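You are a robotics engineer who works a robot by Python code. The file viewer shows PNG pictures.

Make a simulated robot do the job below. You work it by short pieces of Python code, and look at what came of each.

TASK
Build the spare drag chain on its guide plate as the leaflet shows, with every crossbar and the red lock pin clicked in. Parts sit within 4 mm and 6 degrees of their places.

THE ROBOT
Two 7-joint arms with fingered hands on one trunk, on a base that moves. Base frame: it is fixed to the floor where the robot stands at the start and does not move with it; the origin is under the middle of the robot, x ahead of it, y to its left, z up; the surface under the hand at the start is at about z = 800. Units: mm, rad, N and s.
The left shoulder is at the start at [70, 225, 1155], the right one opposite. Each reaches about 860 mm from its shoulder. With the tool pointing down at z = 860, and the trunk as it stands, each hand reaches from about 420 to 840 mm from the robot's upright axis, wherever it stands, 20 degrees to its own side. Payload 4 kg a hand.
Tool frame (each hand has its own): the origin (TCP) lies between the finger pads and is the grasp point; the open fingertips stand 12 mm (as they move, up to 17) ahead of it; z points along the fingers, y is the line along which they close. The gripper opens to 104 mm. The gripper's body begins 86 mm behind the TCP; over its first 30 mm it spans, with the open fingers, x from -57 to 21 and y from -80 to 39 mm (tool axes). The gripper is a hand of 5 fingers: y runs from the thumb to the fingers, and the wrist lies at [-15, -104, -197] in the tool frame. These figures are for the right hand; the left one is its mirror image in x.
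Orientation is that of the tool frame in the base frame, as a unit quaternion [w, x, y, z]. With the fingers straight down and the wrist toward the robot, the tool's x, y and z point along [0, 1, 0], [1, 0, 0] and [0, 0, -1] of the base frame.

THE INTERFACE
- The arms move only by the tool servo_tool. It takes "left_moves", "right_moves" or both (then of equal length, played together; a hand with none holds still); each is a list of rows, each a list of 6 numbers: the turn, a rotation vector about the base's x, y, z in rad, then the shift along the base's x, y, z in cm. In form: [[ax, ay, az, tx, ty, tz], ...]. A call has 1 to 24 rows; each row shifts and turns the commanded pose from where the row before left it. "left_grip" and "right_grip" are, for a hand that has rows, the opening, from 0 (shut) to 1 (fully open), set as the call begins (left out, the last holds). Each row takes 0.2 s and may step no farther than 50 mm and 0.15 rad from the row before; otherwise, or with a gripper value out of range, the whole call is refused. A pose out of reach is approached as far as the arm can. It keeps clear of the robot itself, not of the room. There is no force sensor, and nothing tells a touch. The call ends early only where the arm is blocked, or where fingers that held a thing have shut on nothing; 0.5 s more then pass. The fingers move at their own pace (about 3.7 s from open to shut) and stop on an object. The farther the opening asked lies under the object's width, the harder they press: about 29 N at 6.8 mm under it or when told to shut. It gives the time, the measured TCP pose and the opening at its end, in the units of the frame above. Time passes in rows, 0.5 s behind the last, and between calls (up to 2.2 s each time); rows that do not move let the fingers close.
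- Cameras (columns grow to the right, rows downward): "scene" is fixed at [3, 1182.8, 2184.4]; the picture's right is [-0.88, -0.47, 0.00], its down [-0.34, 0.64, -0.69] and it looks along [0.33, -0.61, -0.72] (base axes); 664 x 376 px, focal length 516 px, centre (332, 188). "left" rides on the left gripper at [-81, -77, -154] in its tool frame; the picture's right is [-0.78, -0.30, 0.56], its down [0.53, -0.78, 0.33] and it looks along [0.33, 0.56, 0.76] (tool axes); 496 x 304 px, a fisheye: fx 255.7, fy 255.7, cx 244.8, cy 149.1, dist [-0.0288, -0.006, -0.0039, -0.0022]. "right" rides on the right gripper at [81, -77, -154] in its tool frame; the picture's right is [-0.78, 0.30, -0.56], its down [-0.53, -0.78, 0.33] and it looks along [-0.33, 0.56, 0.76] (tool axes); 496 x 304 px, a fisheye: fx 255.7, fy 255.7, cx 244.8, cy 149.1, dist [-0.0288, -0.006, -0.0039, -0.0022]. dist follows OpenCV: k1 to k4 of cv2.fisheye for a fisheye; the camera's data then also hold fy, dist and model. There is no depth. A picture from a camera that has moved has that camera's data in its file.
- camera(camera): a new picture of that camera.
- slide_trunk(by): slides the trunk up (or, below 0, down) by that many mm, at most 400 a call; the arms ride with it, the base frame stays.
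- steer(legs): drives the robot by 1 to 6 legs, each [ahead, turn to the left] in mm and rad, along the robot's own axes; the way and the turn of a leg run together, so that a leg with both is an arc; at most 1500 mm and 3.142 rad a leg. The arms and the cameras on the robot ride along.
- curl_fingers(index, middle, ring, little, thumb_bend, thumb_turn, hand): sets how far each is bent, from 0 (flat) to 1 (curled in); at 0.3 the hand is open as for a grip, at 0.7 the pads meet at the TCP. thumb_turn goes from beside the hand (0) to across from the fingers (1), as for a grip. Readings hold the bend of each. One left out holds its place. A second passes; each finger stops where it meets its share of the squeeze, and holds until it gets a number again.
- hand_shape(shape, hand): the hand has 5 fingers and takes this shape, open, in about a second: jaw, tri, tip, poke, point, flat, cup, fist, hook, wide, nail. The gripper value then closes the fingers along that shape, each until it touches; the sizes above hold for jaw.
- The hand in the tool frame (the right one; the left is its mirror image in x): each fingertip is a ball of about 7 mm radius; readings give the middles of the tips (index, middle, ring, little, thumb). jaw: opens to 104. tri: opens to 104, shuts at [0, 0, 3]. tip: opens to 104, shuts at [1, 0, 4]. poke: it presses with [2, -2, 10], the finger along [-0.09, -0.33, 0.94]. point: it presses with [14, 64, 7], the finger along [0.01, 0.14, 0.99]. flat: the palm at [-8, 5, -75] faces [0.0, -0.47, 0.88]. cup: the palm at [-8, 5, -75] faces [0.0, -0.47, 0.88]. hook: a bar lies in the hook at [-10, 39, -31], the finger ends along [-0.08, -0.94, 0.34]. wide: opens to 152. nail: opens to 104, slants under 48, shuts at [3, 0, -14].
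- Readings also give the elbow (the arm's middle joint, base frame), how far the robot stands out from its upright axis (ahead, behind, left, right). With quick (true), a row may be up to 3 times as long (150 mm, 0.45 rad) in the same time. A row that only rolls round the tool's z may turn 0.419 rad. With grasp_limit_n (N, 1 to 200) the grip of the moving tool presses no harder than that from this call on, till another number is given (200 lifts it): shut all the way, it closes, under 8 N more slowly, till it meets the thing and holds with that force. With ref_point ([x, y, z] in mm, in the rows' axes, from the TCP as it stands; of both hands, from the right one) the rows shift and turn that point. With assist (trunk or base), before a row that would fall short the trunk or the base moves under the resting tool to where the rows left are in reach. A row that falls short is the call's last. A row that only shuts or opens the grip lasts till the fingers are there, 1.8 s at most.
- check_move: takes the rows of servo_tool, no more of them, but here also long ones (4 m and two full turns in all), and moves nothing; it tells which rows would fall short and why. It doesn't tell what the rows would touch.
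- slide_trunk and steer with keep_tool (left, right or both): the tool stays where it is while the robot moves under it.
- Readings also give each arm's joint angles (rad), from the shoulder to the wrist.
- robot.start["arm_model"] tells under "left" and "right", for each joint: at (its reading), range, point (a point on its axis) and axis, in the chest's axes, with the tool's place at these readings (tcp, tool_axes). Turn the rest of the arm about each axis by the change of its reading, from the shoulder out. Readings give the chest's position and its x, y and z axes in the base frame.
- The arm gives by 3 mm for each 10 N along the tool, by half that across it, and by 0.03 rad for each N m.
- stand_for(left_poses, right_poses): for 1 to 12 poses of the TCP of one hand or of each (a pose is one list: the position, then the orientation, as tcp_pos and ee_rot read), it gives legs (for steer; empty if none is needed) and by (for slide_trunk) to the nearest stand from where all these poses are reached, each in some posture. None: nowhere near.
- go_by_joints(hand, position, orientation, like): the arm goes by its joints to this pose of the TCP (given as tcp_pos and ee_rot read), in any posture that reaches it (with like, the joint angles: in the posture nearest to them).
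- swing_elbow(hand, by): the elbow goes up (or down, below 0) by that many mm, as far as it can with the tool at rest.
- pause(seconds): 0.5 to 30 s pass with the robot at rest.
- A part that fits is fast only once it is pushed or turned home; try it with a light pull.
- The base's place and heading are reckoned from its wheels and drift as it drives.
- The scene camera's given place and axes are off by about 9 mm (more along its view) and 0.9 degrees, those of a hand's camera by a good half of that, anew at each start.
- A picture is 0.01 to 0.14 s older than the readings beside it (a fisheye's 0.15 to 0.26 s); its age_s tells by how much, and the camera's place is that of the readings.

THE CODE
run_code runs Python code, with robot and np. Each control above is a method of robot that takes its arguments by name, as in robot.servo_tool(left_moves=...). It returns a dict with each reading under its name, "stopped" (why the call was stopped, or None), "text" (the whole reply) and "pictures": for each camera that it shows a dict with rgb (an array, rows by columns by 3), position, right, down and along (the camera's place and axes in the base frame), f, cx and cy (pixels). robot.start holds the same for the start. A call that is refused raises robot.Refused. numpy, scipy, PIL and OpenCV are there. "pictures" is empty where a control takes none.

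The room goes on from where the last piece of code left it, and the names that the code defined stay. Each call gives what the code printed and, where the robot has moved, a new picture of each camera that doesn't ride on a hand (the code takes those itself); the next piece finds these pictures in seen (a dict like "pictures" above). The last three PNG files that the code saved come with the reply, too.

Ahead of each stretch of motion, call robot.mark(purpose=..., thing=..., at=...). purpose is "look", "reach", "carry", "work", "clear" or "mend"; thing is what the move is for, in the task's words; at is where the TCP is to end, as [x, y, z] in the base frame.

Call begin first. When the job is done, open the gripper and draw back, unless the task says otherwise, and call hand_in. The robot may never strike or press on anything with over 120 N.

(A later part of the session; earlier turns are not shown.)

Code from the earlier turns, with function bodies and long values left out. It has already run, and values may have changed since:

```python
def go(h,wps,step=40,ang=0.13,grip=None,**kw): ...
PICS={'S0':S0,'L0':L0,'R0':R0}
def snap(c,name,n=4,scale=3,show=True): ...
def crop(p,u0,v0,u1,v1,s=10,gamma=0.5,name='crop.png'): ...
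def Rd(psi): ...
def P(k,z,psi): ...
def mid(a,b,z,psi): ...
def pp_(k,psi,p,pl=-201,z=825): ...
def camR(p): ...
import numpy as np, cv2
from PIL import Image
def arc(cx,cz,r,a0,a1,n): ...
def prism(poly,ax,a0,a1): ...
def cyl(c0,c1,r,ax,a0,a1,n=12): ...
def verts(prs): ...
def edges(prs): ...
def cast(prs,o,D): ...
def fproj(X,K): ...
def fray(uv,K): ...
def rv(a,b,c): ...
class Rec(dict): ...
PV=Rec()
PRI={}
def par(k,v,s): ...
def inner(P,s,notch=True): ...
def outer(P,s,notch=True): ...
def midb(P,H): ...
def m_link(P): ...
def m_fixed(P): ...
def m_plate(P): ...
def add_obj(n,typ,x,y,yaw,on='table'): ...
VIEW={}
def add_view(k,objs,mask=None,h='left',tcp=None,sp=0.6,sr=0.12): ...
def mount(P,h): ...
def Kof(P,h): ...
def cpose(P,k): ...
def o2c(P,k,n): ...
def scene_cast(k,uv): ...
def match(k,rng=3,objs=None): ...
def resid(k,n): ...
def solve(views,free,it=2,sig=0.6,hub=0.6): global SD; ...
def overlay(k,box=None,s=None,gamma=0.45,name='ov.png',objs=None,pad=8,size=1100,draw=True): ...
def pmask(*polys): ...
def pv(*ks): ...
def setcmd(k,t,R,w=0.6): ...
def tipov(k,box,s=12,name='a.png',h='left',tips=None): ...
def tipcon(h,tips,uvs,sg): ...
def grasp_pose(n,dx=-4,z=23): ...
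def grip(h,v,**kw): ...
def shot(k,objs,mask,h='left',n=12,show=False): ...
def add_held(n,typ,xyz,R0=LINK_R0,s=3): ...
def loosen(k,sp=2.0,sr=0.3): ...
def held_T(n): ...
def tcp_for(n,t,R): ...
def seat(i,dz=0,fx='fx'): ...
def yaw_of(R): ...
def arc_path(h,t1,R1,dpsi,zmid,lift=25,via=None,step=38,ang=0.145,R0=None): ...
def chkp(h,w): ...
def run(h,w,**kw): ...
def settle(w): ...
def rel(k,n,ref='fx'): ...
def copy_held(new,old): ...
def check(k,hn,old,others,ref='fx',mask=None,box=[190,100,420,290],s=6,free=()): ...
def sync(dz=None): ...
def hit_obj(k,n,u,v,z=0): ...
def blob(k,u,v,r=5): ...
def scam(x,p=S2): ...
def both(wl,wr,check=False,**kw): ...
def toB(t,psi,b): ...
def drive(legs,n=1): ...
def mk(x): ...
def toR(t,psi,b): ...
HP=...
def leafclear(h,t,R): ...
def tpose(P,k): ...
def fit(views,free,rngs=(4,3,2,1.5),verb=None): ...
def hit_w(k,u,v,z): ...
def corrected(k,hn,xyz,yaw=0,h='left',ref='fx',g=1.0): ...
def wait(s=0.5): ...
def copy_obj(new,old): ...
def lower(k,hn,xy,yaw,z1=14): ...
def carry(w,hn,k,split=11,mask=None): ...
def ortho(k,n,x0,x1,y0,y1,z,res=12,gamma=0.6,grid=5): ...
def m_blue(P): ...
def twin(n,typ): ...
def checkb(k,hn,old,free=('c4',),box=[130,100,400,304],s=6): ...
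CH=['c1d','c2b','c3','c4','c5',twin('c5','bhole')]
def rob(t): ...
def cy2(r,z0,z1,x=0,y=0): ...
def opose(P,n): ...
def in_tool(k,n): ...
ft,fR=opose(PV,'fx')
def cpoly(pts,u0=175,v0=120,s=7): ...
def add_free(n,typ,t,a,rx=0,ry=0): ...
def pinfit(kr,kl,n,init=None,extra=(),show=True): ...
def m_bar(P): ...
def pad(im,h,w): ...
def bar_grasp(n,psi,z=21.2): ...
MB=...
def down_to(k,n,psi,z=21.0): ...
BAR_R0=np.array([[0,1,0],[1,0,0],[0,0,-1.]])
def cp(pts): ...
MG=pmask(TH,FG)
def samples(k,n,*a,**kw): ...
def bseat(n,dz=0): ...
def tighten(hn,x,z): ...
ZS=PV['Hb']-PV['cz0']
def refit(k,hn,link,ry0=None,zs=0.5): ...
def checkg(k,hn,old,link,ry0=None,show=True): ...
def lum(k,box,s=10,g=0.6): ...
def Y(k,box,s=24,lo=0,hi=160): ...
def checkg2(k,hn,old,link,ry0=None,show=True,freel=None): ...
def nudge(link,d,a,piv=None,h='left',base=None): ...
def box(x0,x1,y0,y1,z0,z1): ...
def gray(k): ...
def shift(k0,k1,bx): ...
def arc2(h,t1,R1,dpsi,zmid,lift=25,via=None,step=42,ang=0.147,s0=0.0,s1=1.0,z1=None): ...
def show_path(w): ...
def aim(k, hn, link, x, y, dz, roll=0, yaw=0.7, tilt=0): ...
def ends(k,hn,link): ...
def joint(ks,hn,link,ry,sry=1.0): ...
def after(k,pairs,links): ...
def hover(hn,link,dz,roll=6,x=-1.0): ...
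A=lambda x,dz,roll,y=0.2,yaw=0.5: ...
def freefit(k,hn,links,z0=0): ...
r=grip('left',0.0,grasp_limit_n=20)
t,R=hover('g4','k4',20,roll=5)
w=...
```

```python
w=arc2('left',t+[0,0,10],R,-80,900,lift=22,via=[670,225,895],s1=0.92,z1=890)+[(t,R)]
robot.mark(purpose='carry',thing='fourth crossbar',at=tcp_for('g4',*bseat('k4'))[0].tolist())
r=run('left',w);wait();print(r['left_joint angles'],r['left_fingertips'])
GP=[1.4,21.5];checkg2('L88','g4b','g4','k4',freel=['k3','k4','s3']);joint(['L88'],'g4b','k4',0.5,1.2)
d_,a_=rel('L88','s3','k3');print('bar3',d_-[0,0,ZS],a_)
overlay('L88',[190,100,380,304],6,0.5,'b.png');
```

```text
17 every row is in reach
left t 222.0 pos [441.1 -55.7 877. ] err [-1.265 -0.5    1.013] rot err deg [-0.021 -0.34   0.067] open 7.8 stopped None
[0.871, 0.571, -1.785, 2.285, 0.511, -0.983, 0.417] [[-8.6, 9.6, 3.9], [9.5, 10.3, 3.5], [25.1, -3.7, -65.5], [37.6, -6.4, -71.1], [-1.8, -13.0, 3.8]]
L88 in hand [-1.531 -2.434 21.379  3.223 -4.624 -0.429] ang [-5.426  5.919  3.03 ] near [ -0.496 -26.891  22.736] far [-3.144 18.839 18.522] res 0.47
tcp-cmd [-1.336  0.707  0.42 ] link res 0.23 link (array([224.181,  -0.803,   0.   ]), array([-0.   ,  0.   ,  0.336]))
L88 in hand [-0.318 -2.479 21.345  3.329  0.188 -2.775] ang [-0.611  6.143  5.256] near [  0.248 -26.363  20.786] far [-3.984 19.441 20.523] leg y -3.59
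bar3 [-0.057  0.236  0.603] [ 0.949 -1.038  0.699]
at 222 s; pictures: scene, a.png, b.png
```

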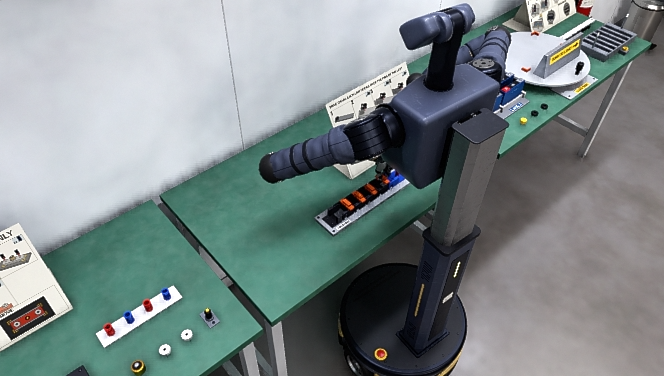

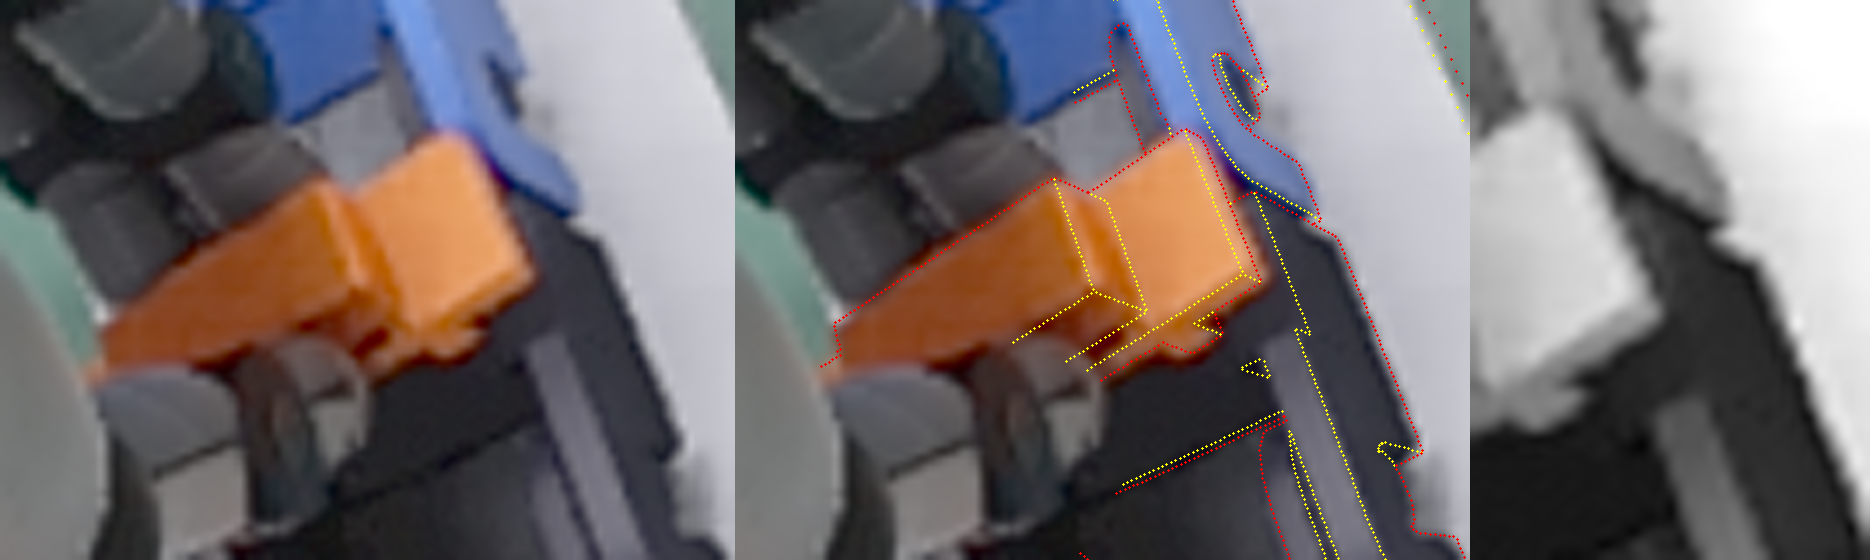

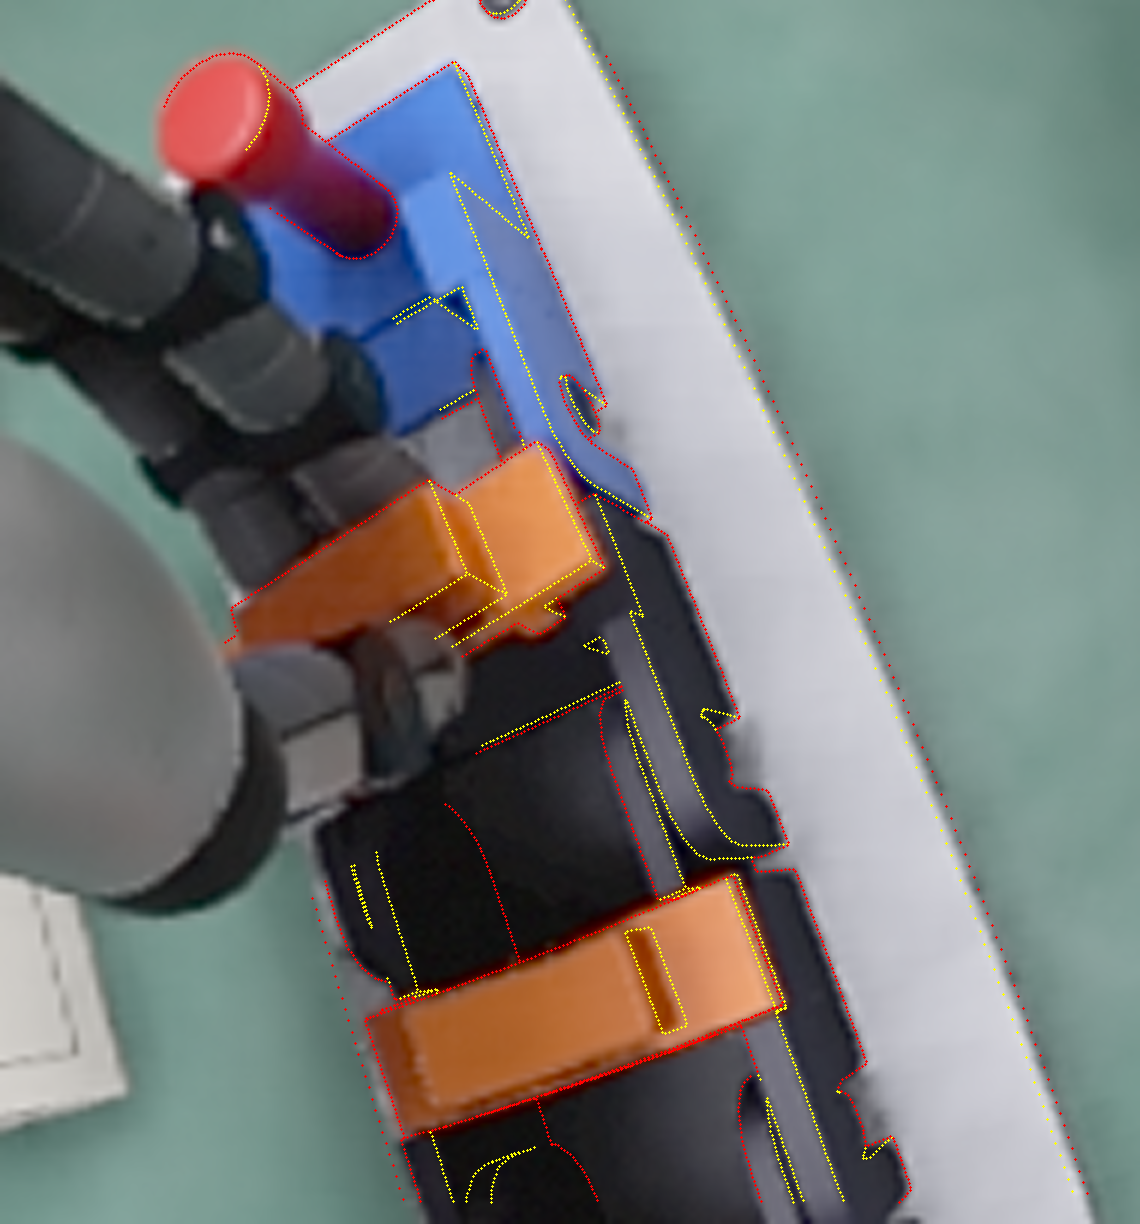

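```python
GP=[-0.4,21.4];joint(['L88'],'g4b','k4',-0.3)
w=[aim('L88','g4b','k4',-1.5,-1.4,16,8,2.2,-0.3),aim('L88','g4b','k4',-1.3,0,12,9,0.4),aim('L88','g4b','k4',-1.3,0,11,9,0.4)]
r=run('left',w);wait();print(r['left_fingertips'])
checkg2('L89','g4c','g4b','k4');joint(['L88','L89'],'g4c','k4',-0.3)
```

```text
L88 in hand [-0.603 -2.368 21.318  3.136 -0.185 -2.382] ang [-0.976  5.949  4.876] near [  0.202 -26.619  21.001] far [-3.742 19.208 20.423] leg y -3.88
3 every row is in reach
left t 223.3 pos [443.4 -57.5 867.6] err [-1.632  0.084  1.47 ] rot err deg [-0.228 -0.064  0.124] open 7.8 stopped None
[[-8.6, 9.6, 3.9], [9.5, 10.3, 3.5], [25.1, -3.7, -65.5], [37.6, -6.4, -71.1], [-1.1, -13.1, 2.4]]
L89 in hand [-0.056 -2.945 21.302  3.856 -1.023  0.038] ang [-1.134  9.6   -2.221] near [ -2.256 -21.812  11.48 ] far [-0.558 24.145 10.426] res 0.4
tcp-cmd [-0.747  0.405  0.326] link res 0.24 link (array([224.042,  -0.714,   0.   ]), array([0.   , 0.   , 0.481]))
L89 in hand [-0.212 -2.894 21.274  4.524 -1.071 -0.415] ang [-1.136 10.282 -1.765] near [ -1.915 -21.986  11.498] far [-0.588 23.983 10.465] leg y 0.86
at 224 s; pictures: scene, a.png
```

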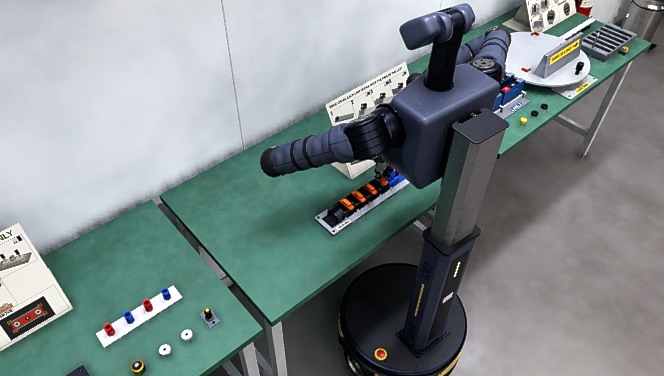

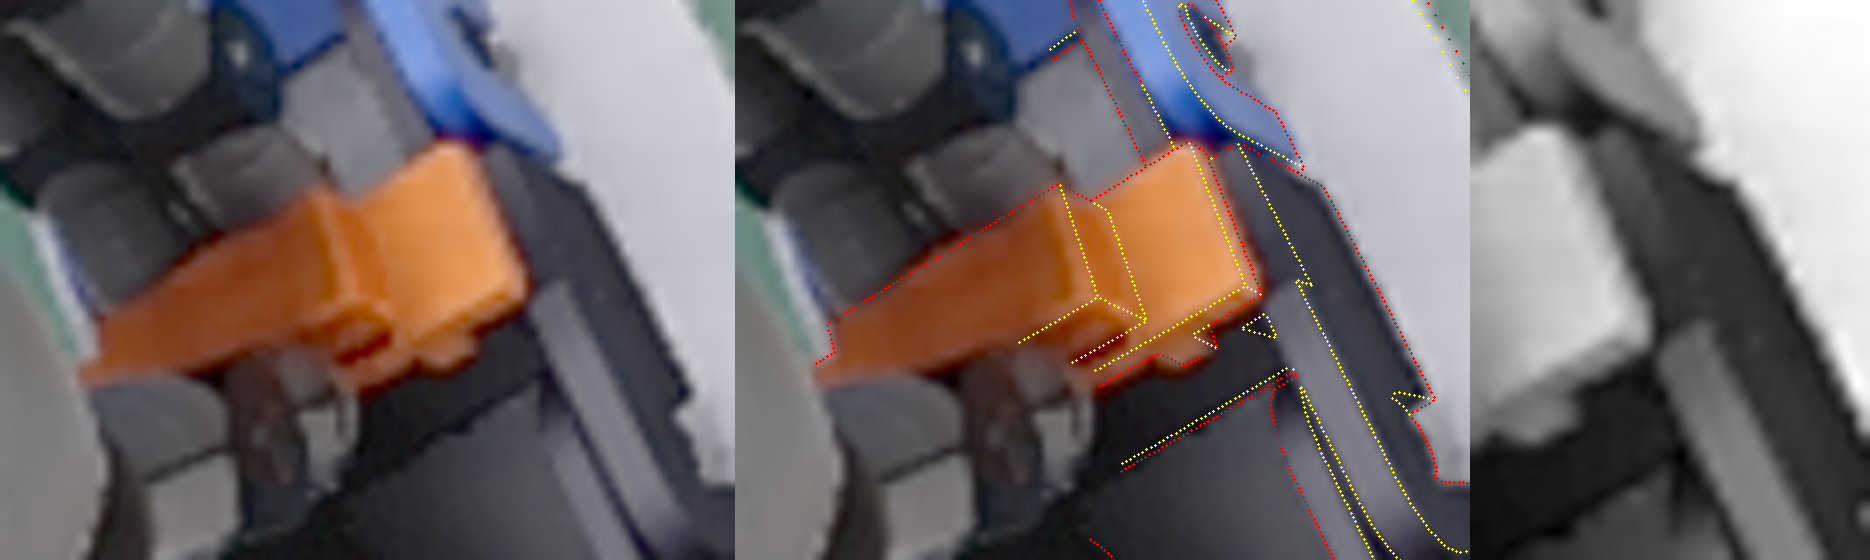

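```python
VIEW['L88']['objs'][-1]='g4b';joint(['L89'],'g4c','k4',0.0)
A=lambda x,dz,roll,y=0.0,yaw=0.2:aim('L89','g4c','k4',x,y,dz,roll,yaw)
w=[A(-1.3,11,9.5),A(-1.3,10,9.5),A(-1.3,7.8,9.5),A(-1.3,5.8,9.5),A(-1.1,4.7,9.5),A(-0.3,4.4,9.5),A(0.5,4.3,9.5)]
robot.mark(purpose='work',thing='fourth crossbar',at=A(0,0.5,0)[0].tolist())
r=go('left',w);wait();print(r['left_fingertips'])
GP=[0,21.4];checkg2('L90','g4d','g4c','k4');joint(['L90'],'g4d','k4',-0.3)
```

```text
L89 in hand [ 0.171 -2.95  21.352  3.964 -0.148 -0.475] ang [-0.231  9.692 -1.756] near [ -2.077 -21.721  11.047] far [-0.69  24.257 10.743] leg y 1.26
left t 225.4 pos [442.8 -59.  861. ] err [-0.452 -0.133  1.449] rot err deg [ 0.034 -0.564  0.141] open 7.8 stopped None
[[-7.5, 7.9, 3.9], [9.3, 10.4, 3.9], [25.1, -3.7, -65.5], [37.6, -6.4, -71.1], [-0.2, -13.0, 2.9]]
L90 in hand [-0.258 -2.865 21.327  3.495 -1.357 -0.014] ang [-1.074  9.108  0.001] near [  0.046 -23.409   4.796] far [-0.023 22.583  3.938] res 0.4
tcp-cmd [-0.473  0.758  0.35 ] link res 0.23 link (array([224.061,  -0.379,   0.   ]), array([-0.   ,  0.   ,  0.372]))
L90 in hand [ 0.017 -2.873 21.354  3.556 -0.434 -0.493] ang [-0.11   9.168  0.435] near [  0.191 -23.275   4.369] far [-0.164 22.723  4.309] leg y -0.3
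at 226 s; pictures: scene, a.png
```

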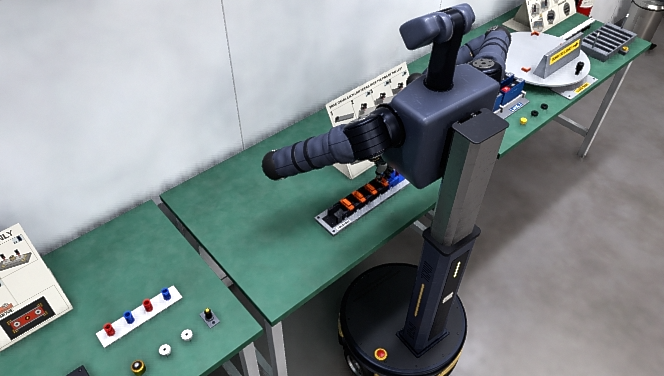

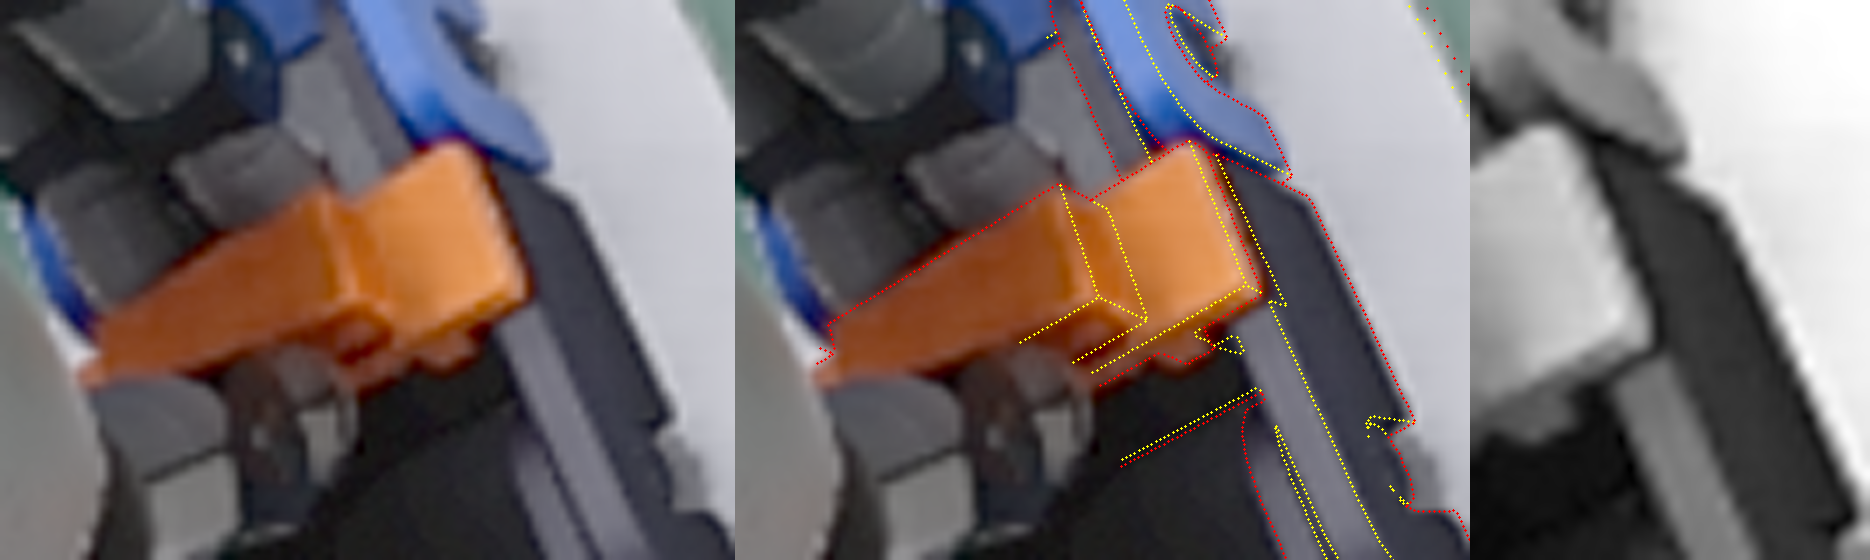

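```python
A=lambda x,dz,roll,y=-0.2,yaw=0.4:aim('L90','g4d','k4',x,y,dz,roll,yaw)
w=[A(0.15,3.5,7.3),A(0.2,2.6,5),A(0.2,1.5,2.7),A(0.1,0.1,1),A(0.0,-1.4,0.3)]
r=go('left',w);wait();print(r['left_fingertips'])
checkg2('L91','g4e','g4d','k4');joint(['L91'],'g4e','k4',-0.4,2)
```

```text
left t 227.4 pos [443.8 -57.9 858.1] err [-0.184 -0.875  3.792] rot err deg [-0.394 -0.608  0.208] open 7.6 stopped None
[[-7.5, 7.9, 3.9], [9.2, 9.7, 3.7], [25.1, -3.7, -65.5], [37.6, -6.4, -71.1], [0.1, -14.0, 3.3]]
L91 in hand [-0.139 -3.122 21.409  4.168 -2.037  1.615] ang [-1.101  0.578 -1.263] near [ -0.493 -23.422   0.982] far [ 0.516 22.558  0.093] res 0.4
tcp-cmd [-0.555  0.539  2.278] link res 0.29 link (array([224.256,   0.031,   0.   ]), array([ 0.  ,  0.  , -0.06]))
L91 in hand [ 0.072 -3.083 21.396  4.07  -1.332  1.314] ang [-0.414  0.492 -0.936] near [ -0.343 -23.315   0.714] far [ 0.407 22.677  0.378] leg y -0.38
at 228 s; pictures: scene, a.png
```

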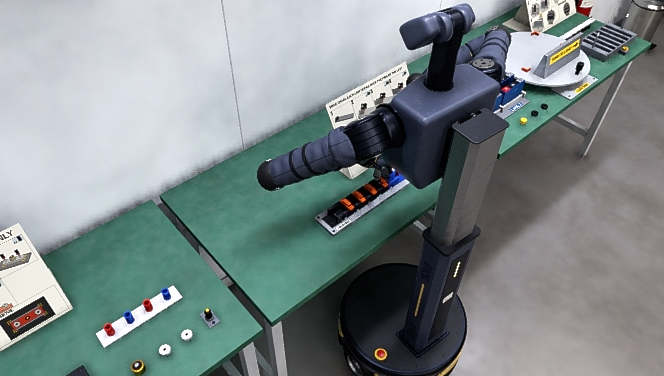

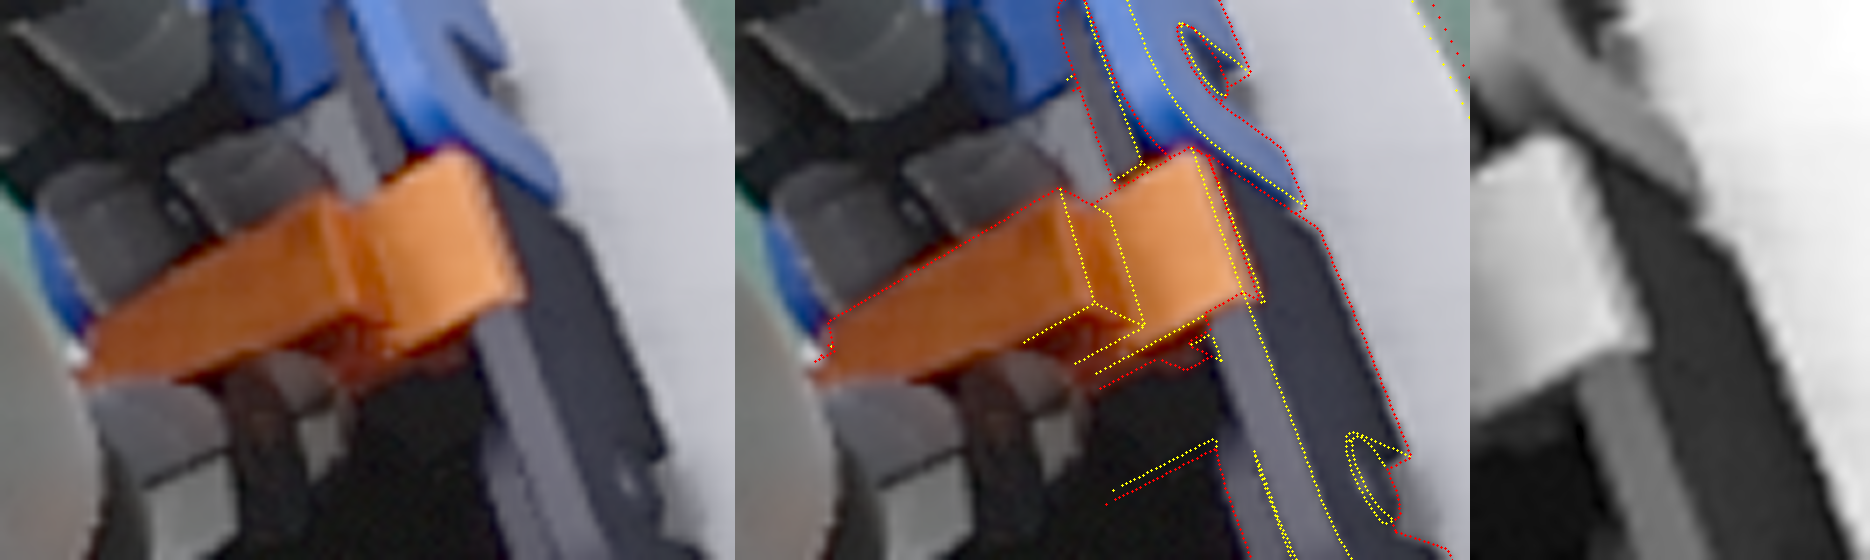

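```python
w=[nudge('k4',[0,0,-2.4],[0,0,0.2]),nudge('k4',[0,0,-4.7],[0,0,0.3])]
r=go('left',w);print(r['left_fingertips'])
checkg2('L92','g4f','g4e','k4',show=False)
NEU=nudge('k4',[0,0,6.8],[0,0,0]);piv=[28,0,17]
w=[nudge('k4',[0,0,4],[0,0,0]),nudge('k4',[0,0,0.3],[0,0.7,0],piv,base=NEU),nudge('k4',[0,0,0.8],[0,2.6,0],piv,base=NEU),nudge('k4',[0,0,1.2],[0,4.5,0],piv,base=NEU)]
r=go('left',w);wait();print(r['left_fingertips'])
checkg2('L93','g4g','g4f','k4',freel=['none'])
freefit('L92','g4f',['k4','c5']);freefit('L93','g4g',['k4','c5'],1.2)
Image.fromarray(np.hstack([crop(PICS[k],200,90,340,304,6,0.5,None) for k in ('L92','L93')])).save('b.png')
```

```text
left t 228.5 pos [443.4 -58.3 857.6] err [-0.594 -1.271  7.992] rot err deg [-0.915 -0.274  0.127] open 8.6 stopped None
[[-8.4, 8.3, 3.8], [9.4, 8.8, 3.3], [25.1, -3.7, -65.5], [37.6, -6.4, -71.1], [1.3, -14.2, 3.5]]
L92 in hand [-0.071 -3.511 21.398  5.569 -2.251  1.444] ang [-1.312  1.812 -1.111] near [ -0.367 -23.351   0.766] far [ 0.508 22.629 -0.301] res 0.38
tcp-cmd [-0.691  0.355  6.696] link res 0.32 link (array([224.268,   0.009,   0.   ]), array([-0.   , -0.   , -0.065]))
left t 229.6 pos [443.  -59.3 859.7] err [-0.239 -0.292  0.132] rot err deg [-0.211 -0.503  0.263] open 8.2 stopped None
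[[-8.4, 8.3, 3.8], [9.0, 9.5, 3.2], [25.1, -3.7, -65.5], [37.6, -6.4, -71.1], [1.3, -14.2, 3.5]]
L93 in hand [-0.075 -3.532 21.353  3.955 -2.436  2.302] ang [-1.768  5.317 -0.978] near [  0.969 -23.664   3.913] far [ 1.687 22.307  2.459] res 0.39
tcp-cmd [-1.123 -0.097 -0.597] link res 0.55 link (array([224.268,   0.009,   0.   ]), array([ 0.   , -0.   , -0.065]))
k4 (array([224.494,  -0.322,   0.23 ]), array([-0.106, -0.509, -0.314])) 0.3
c5 (array([278.92 ,  -0.67 ,   0.977]), array([-0.233,  0.079, -0.14 ])) 0.23
bar in link: ang [-1.446  2.358 -0.993] near [ -0.295 -23.341   0.749] far [ 0.478 22.638 -0.428]
k4 (array([223.568,  -0.855,   2.385]), array([-0.878,  4.316, -0.771])) 0.27
c5 (array([279.388,  -1.098,   1.133]), array([-0.524,  0.325,  0.114])) 0.24
bar in link: ang [-1.003  0.954 -0.536] near [ -0.404 -23.492   1.291] far [ 0.02  22.499  0.482]
at 230 s; pictures: scene, a.png, b.png
```

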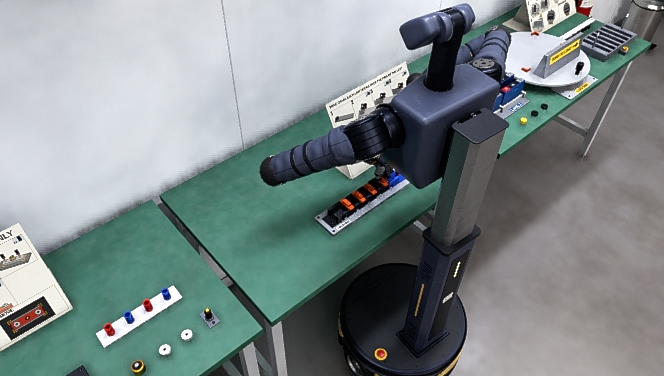

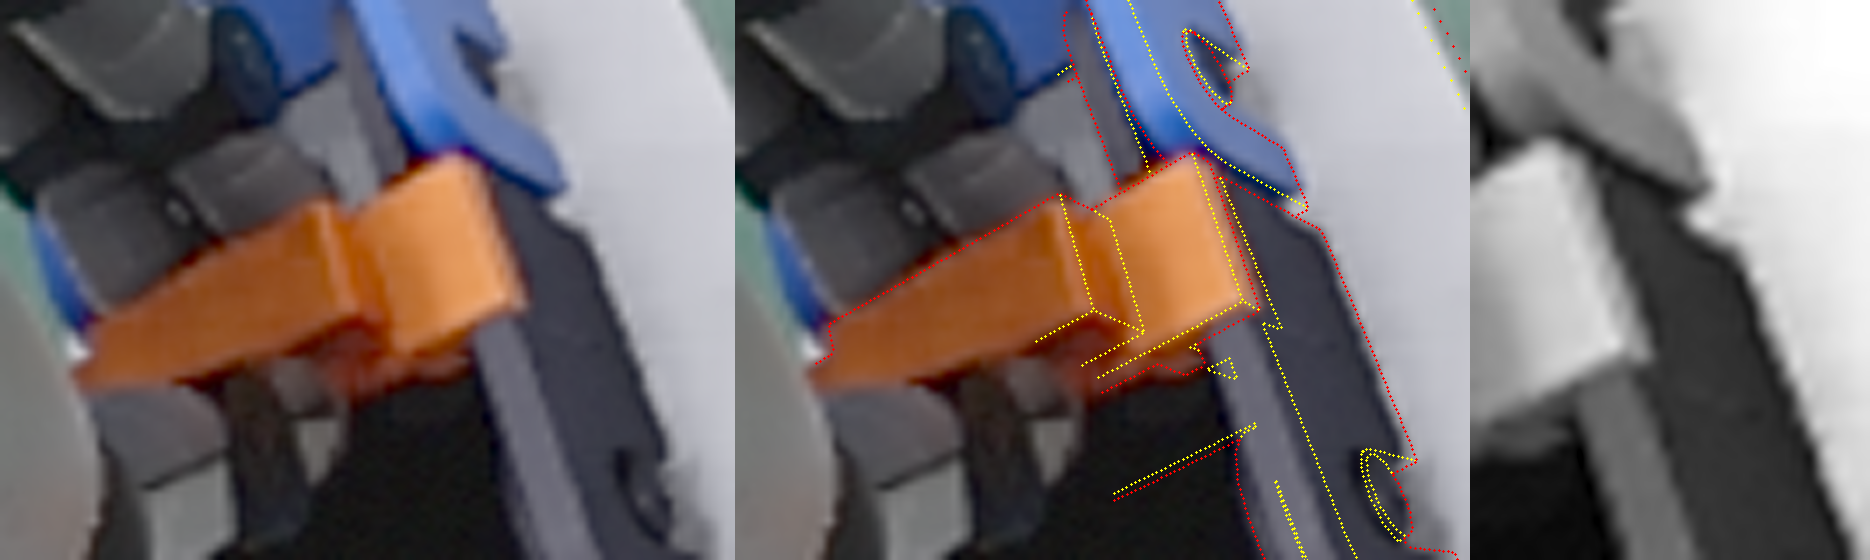

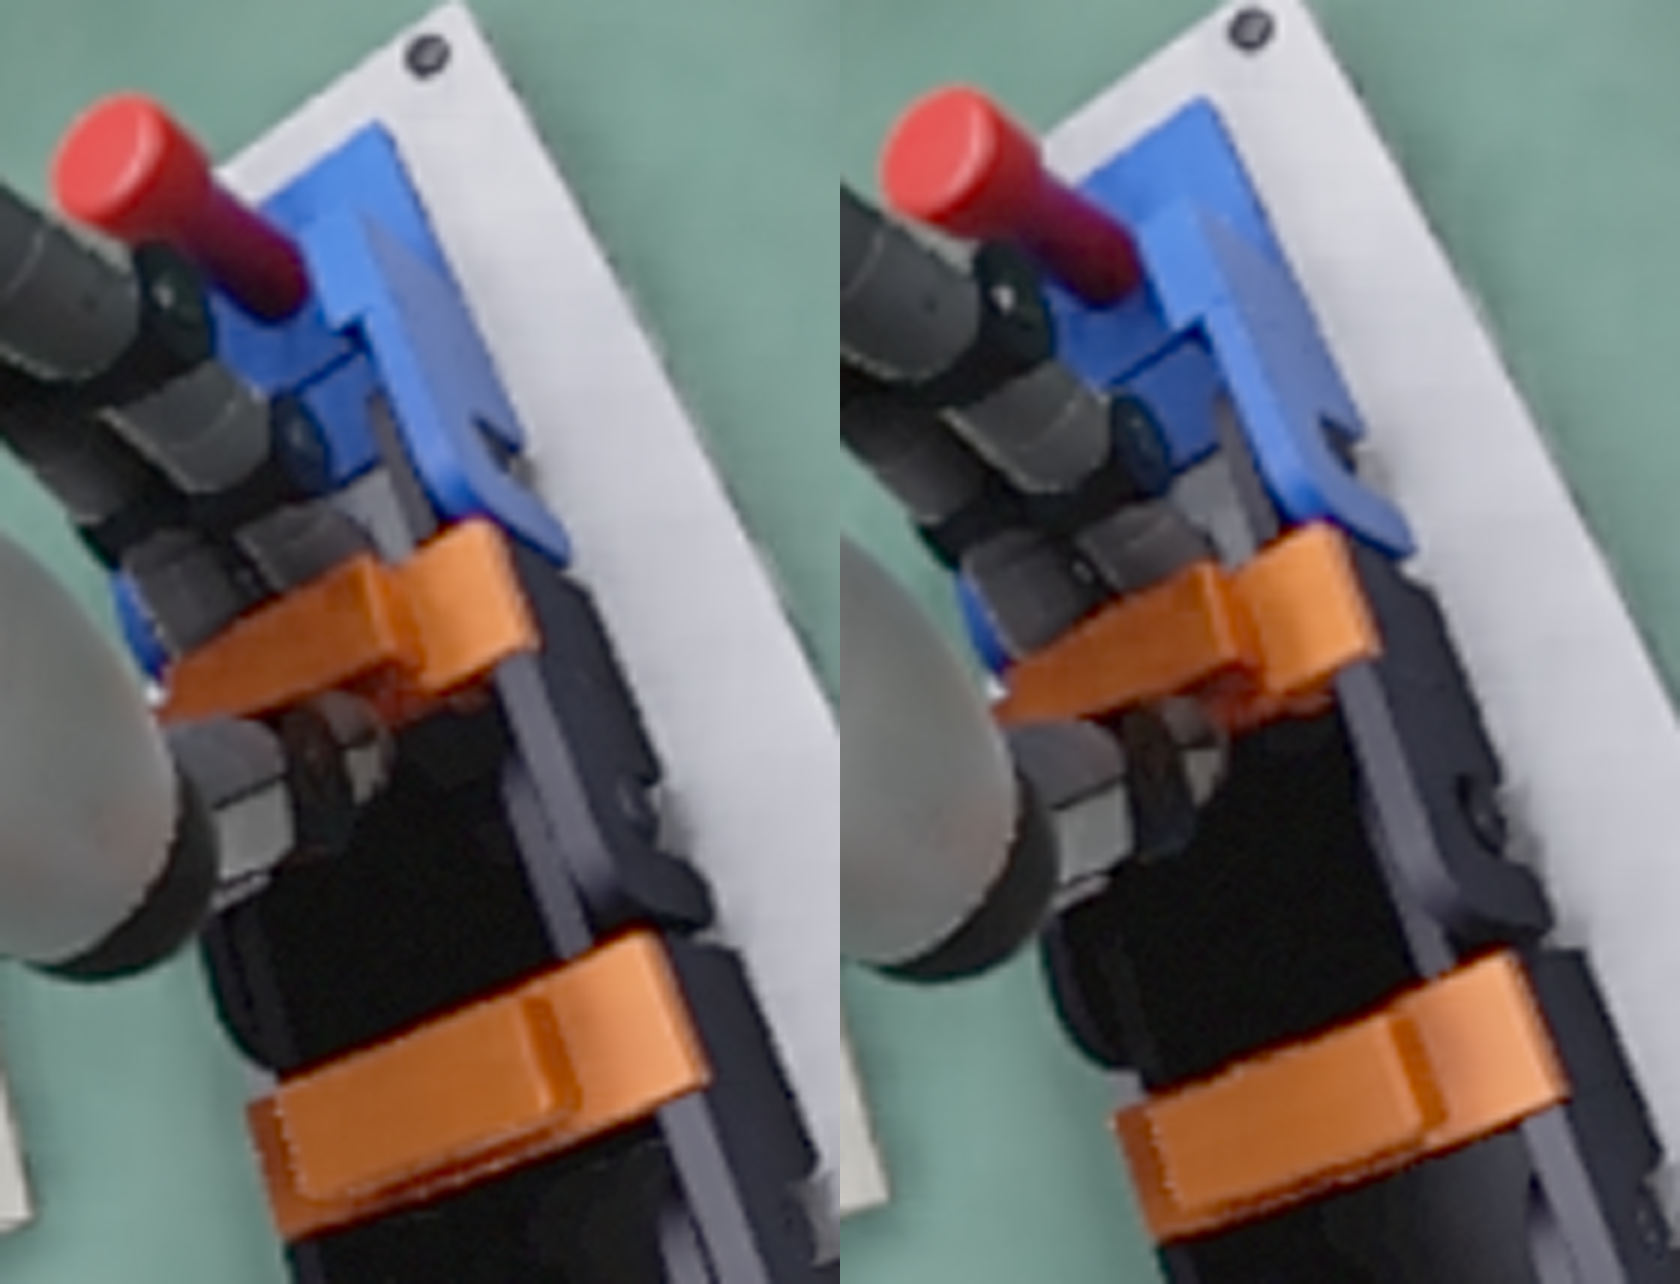

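```python
w=[nudge('k4',[0,0,0.3],[0,2.2,0],piv,base=NEU),nudge('k4',[-0.1,0.1,-0.9],[0,0,0],piv,base=NEU)]
robot.mark(purpose='clear',thing='fourth crossbar',at=(ft+fR@[30,170,925-ft[2]]).tolist())
go('left',w)
r=grip('left',0.38)
t,R=bseat('k4',0.8);add_free('s4','bar',t,PV['k4.a']);BARS=['s1','s2','s3','s4']
after('L94',[('s3','k3'),('s4','k4')],['k3','k4'])
t=ft+fR@[30,170,925-ft[2]];R=Rd(-120)
w=arc2('left',t,R,-9,915,lift=28,via=ft+fR@[110,50,893-ft[2]],z1=900);show_path(w);chkp('left',w)
```

```text
left t 231.0 pos [442.7 -56.8 858. ] err [-1.423  0.171  2.492] rot err deg [-0.306 -0.152  0.14 ] open 8.3 stopped None
left t 232.7 pos [442.4 -57.3 855.5] err [-1.723 -0.329 -0.008] rot err deg [-0.29  -0.042  0.003] open 40.1 stopped None
[[-7.7, 26.7, 3.5], [9.2, 25.6, 3.7], [25.2, -5.3, -55.1], [36.2, -8.1, -62.0], [0.0, -28.4, 3.1]]
L94 {'fx': (21, 0.38), 'pl': (170, 0.43), 'k2': (16, 0.2), 'k3': (112, 0.13), 'k4': (151, 0.25), 'c5': (198, 0.17), 'pH': (41, 0.55), 's3': (208, 0.2), 's4': (162, 0.22)}
k3 (array([167.992,   0.163,   0.   ]), array([-0.   , -0.   ,  0.018]))
k4 (array([224.173,   0.094,   0.   ]), array([ 0.   , -0.   , -0.951]))
s3 [-0.346 -0.993  2.689] [ 0.092 -0.364 -0.361]
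s4 [-1.334 -0.784  2.641] [ 0.663  1.236 -0.311]
[(226, 0, 865, -110), (226, 0, 883, -110), (195, 17, 893, -112), (163, 38, 897, -113), (133, 61, 900, -114), (104, 86, 903, -115), (77, 113, 908, -116), (52, 141, 913, -117), (29, 170, 925, -119)] leaf 21
9 every row is in reach
at 233 s; pictures: scene, a.png
```

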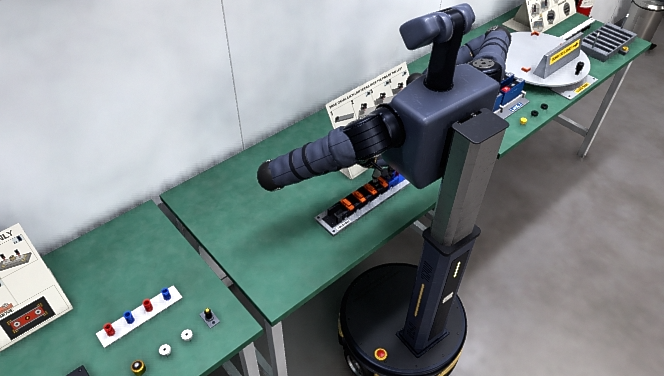

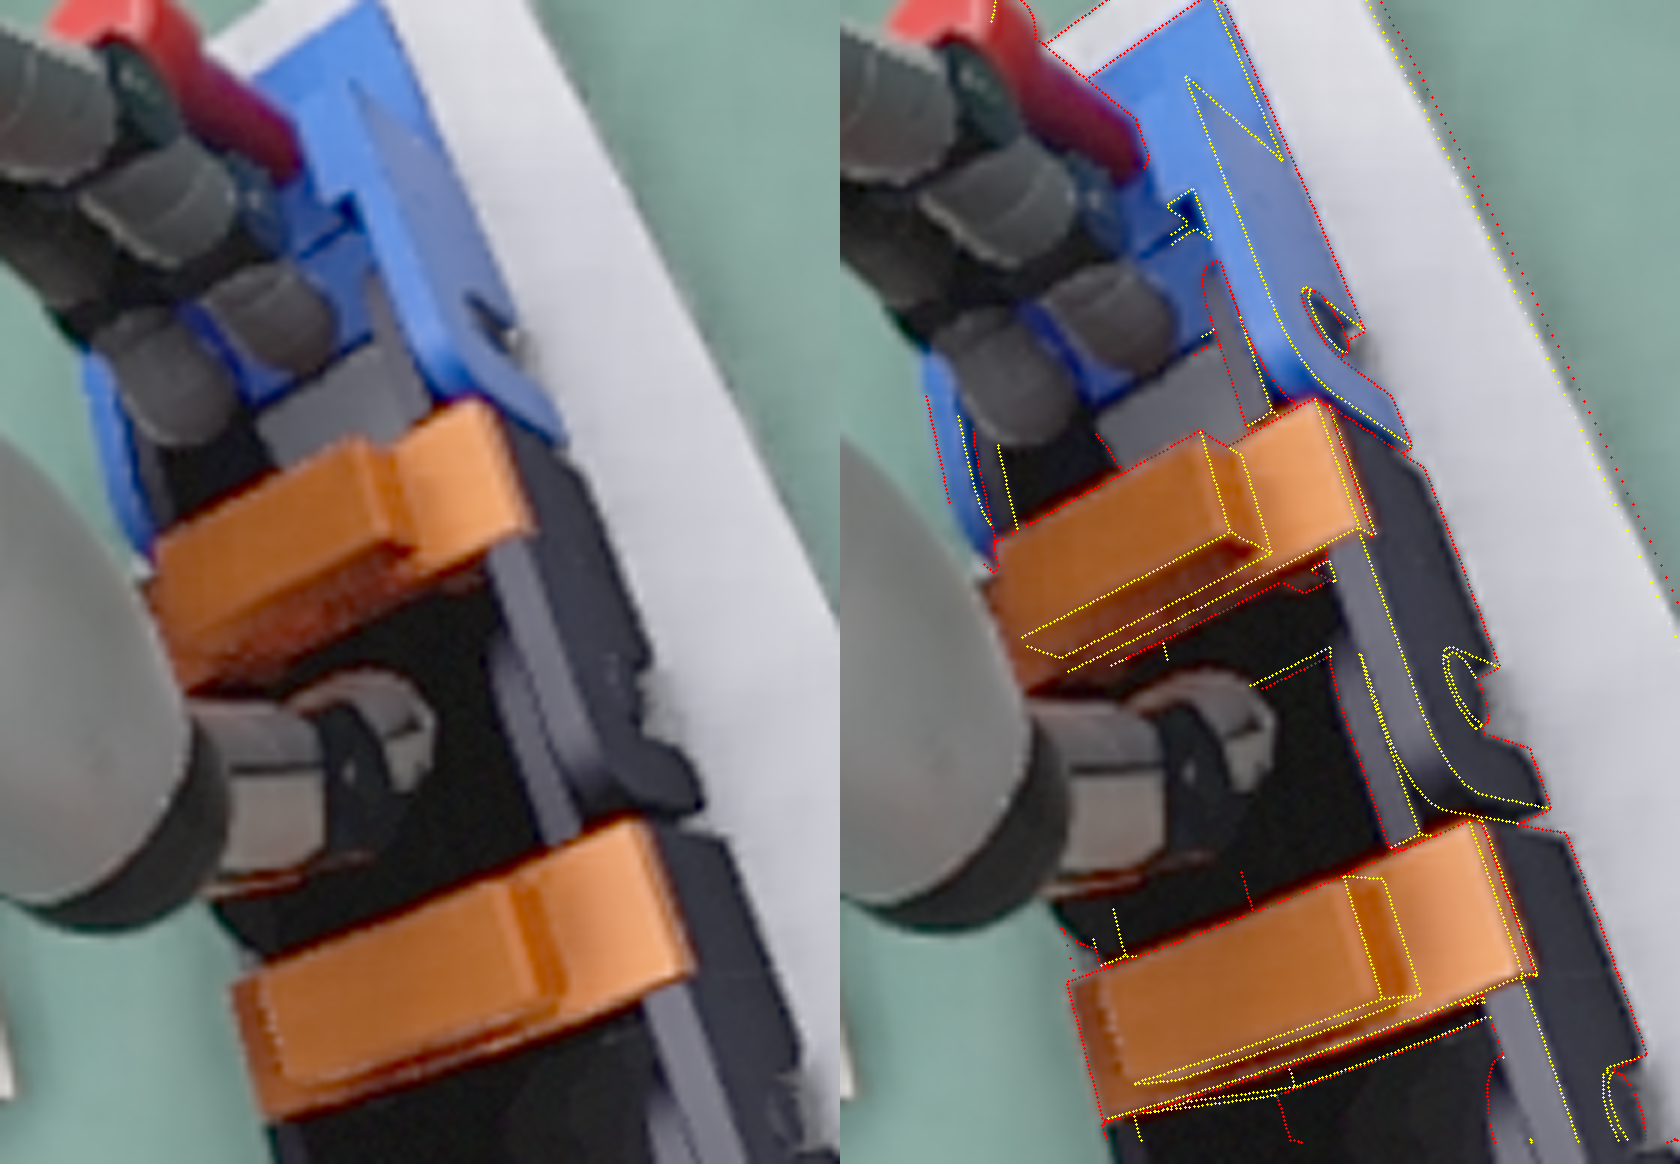

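```python
r=run('left',w);wait()
shot('L95',['fx','pl']+CH+['pH']+BARS,MB,n=16);loosen('L95',3,0.5)
for s,l in zip(BARS,CH):
    tt,_=bseat(l,0.8)
    for c,v in zip('xyz',tt): PV[s+'.'+c]=v;PRI[s+'.'+c]=(v,6)
fit(['L95'],lambda q:q.split('.')[0]=='L95',(5,4,3),verb=[])
fit(['L95'],lambda q:q.split('.')[0] in['L95']+CH[:4]+BARS,(3,2,1.5,1.5))
for l in CH[:5]+['pH']: print(l,rel('L95',l))
for s,l in zip(BARS,CH):
    d_,a_=rel('L95',s,l);print(s,d_-[0,0,ZS],a_)
Image.fromarray(np.hstack([overlay('L95',None,None,0.5,None,objs=['pl'],draw=d,size=1200) for d in (False,True)])).save('a.png')
snap('right','R14',n=12,show=False);crop(PICS['R14'],0,0,496,304,3,0.6,'b.png');
```

```text
9 every row is in reach
left t 235.0 pos [671.3  63.2 926.2] err [-1.327 -2.828  1.2  ] rot err deg [-0.451 -0.354  0.204] open 40.1 stopped None
L95 {'fx': (309, 0.14), 'pl': (357, 0.17), 'k1': (170, 0.12), 'k2': (137, 0.13), 'k3': (119, 0.1), 'k4': (96, 0.14), 'c5': (95, 0.21), 'pH': (36, 0.1), 's1': (137, 0.19), 's2': (104, 0.15), 's3': (103, 0.15), 's4': (79, 0.13)}
k1 (array([56.285,  0.569,  0.   ]), array([ 0.   , -0.   , -0.001]))
k2 (array([112.736,   0.782,   0.   ]), array([-0.   ,  0.   , -0.087]))
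k3 (array([168.2  ,   0.964,   0.   ]), array([-0.   ,  0.   , -0.842]))
k4 (array([224.087,   0.456,   0.   ]), array([ 0.  , -0.  , -1.28]))
c5 (array([279.573,   0.248,   0.   ]), array([ 0.   ,  0.   , -0.163]))
pH (array([309.483,  -0.03 ,   5.512]), array([ 0.93 , -0.936, -0.   ]))
s1 [ 1.193 -1.608 -0.99 ] [-0.388  0.324  0.833]
s2 [ 0.392 -0.501  0.534] [ 0.494  0.041 -0.11 ]
s3 [0.05  0.27  1.829] [ 0.44  -0.991  0.662]
s4 [-1.68   0.373  3.002] [ 0.1   -1.088 -0.732]
at 235 s; pictures: scene, a.png, b.png
```

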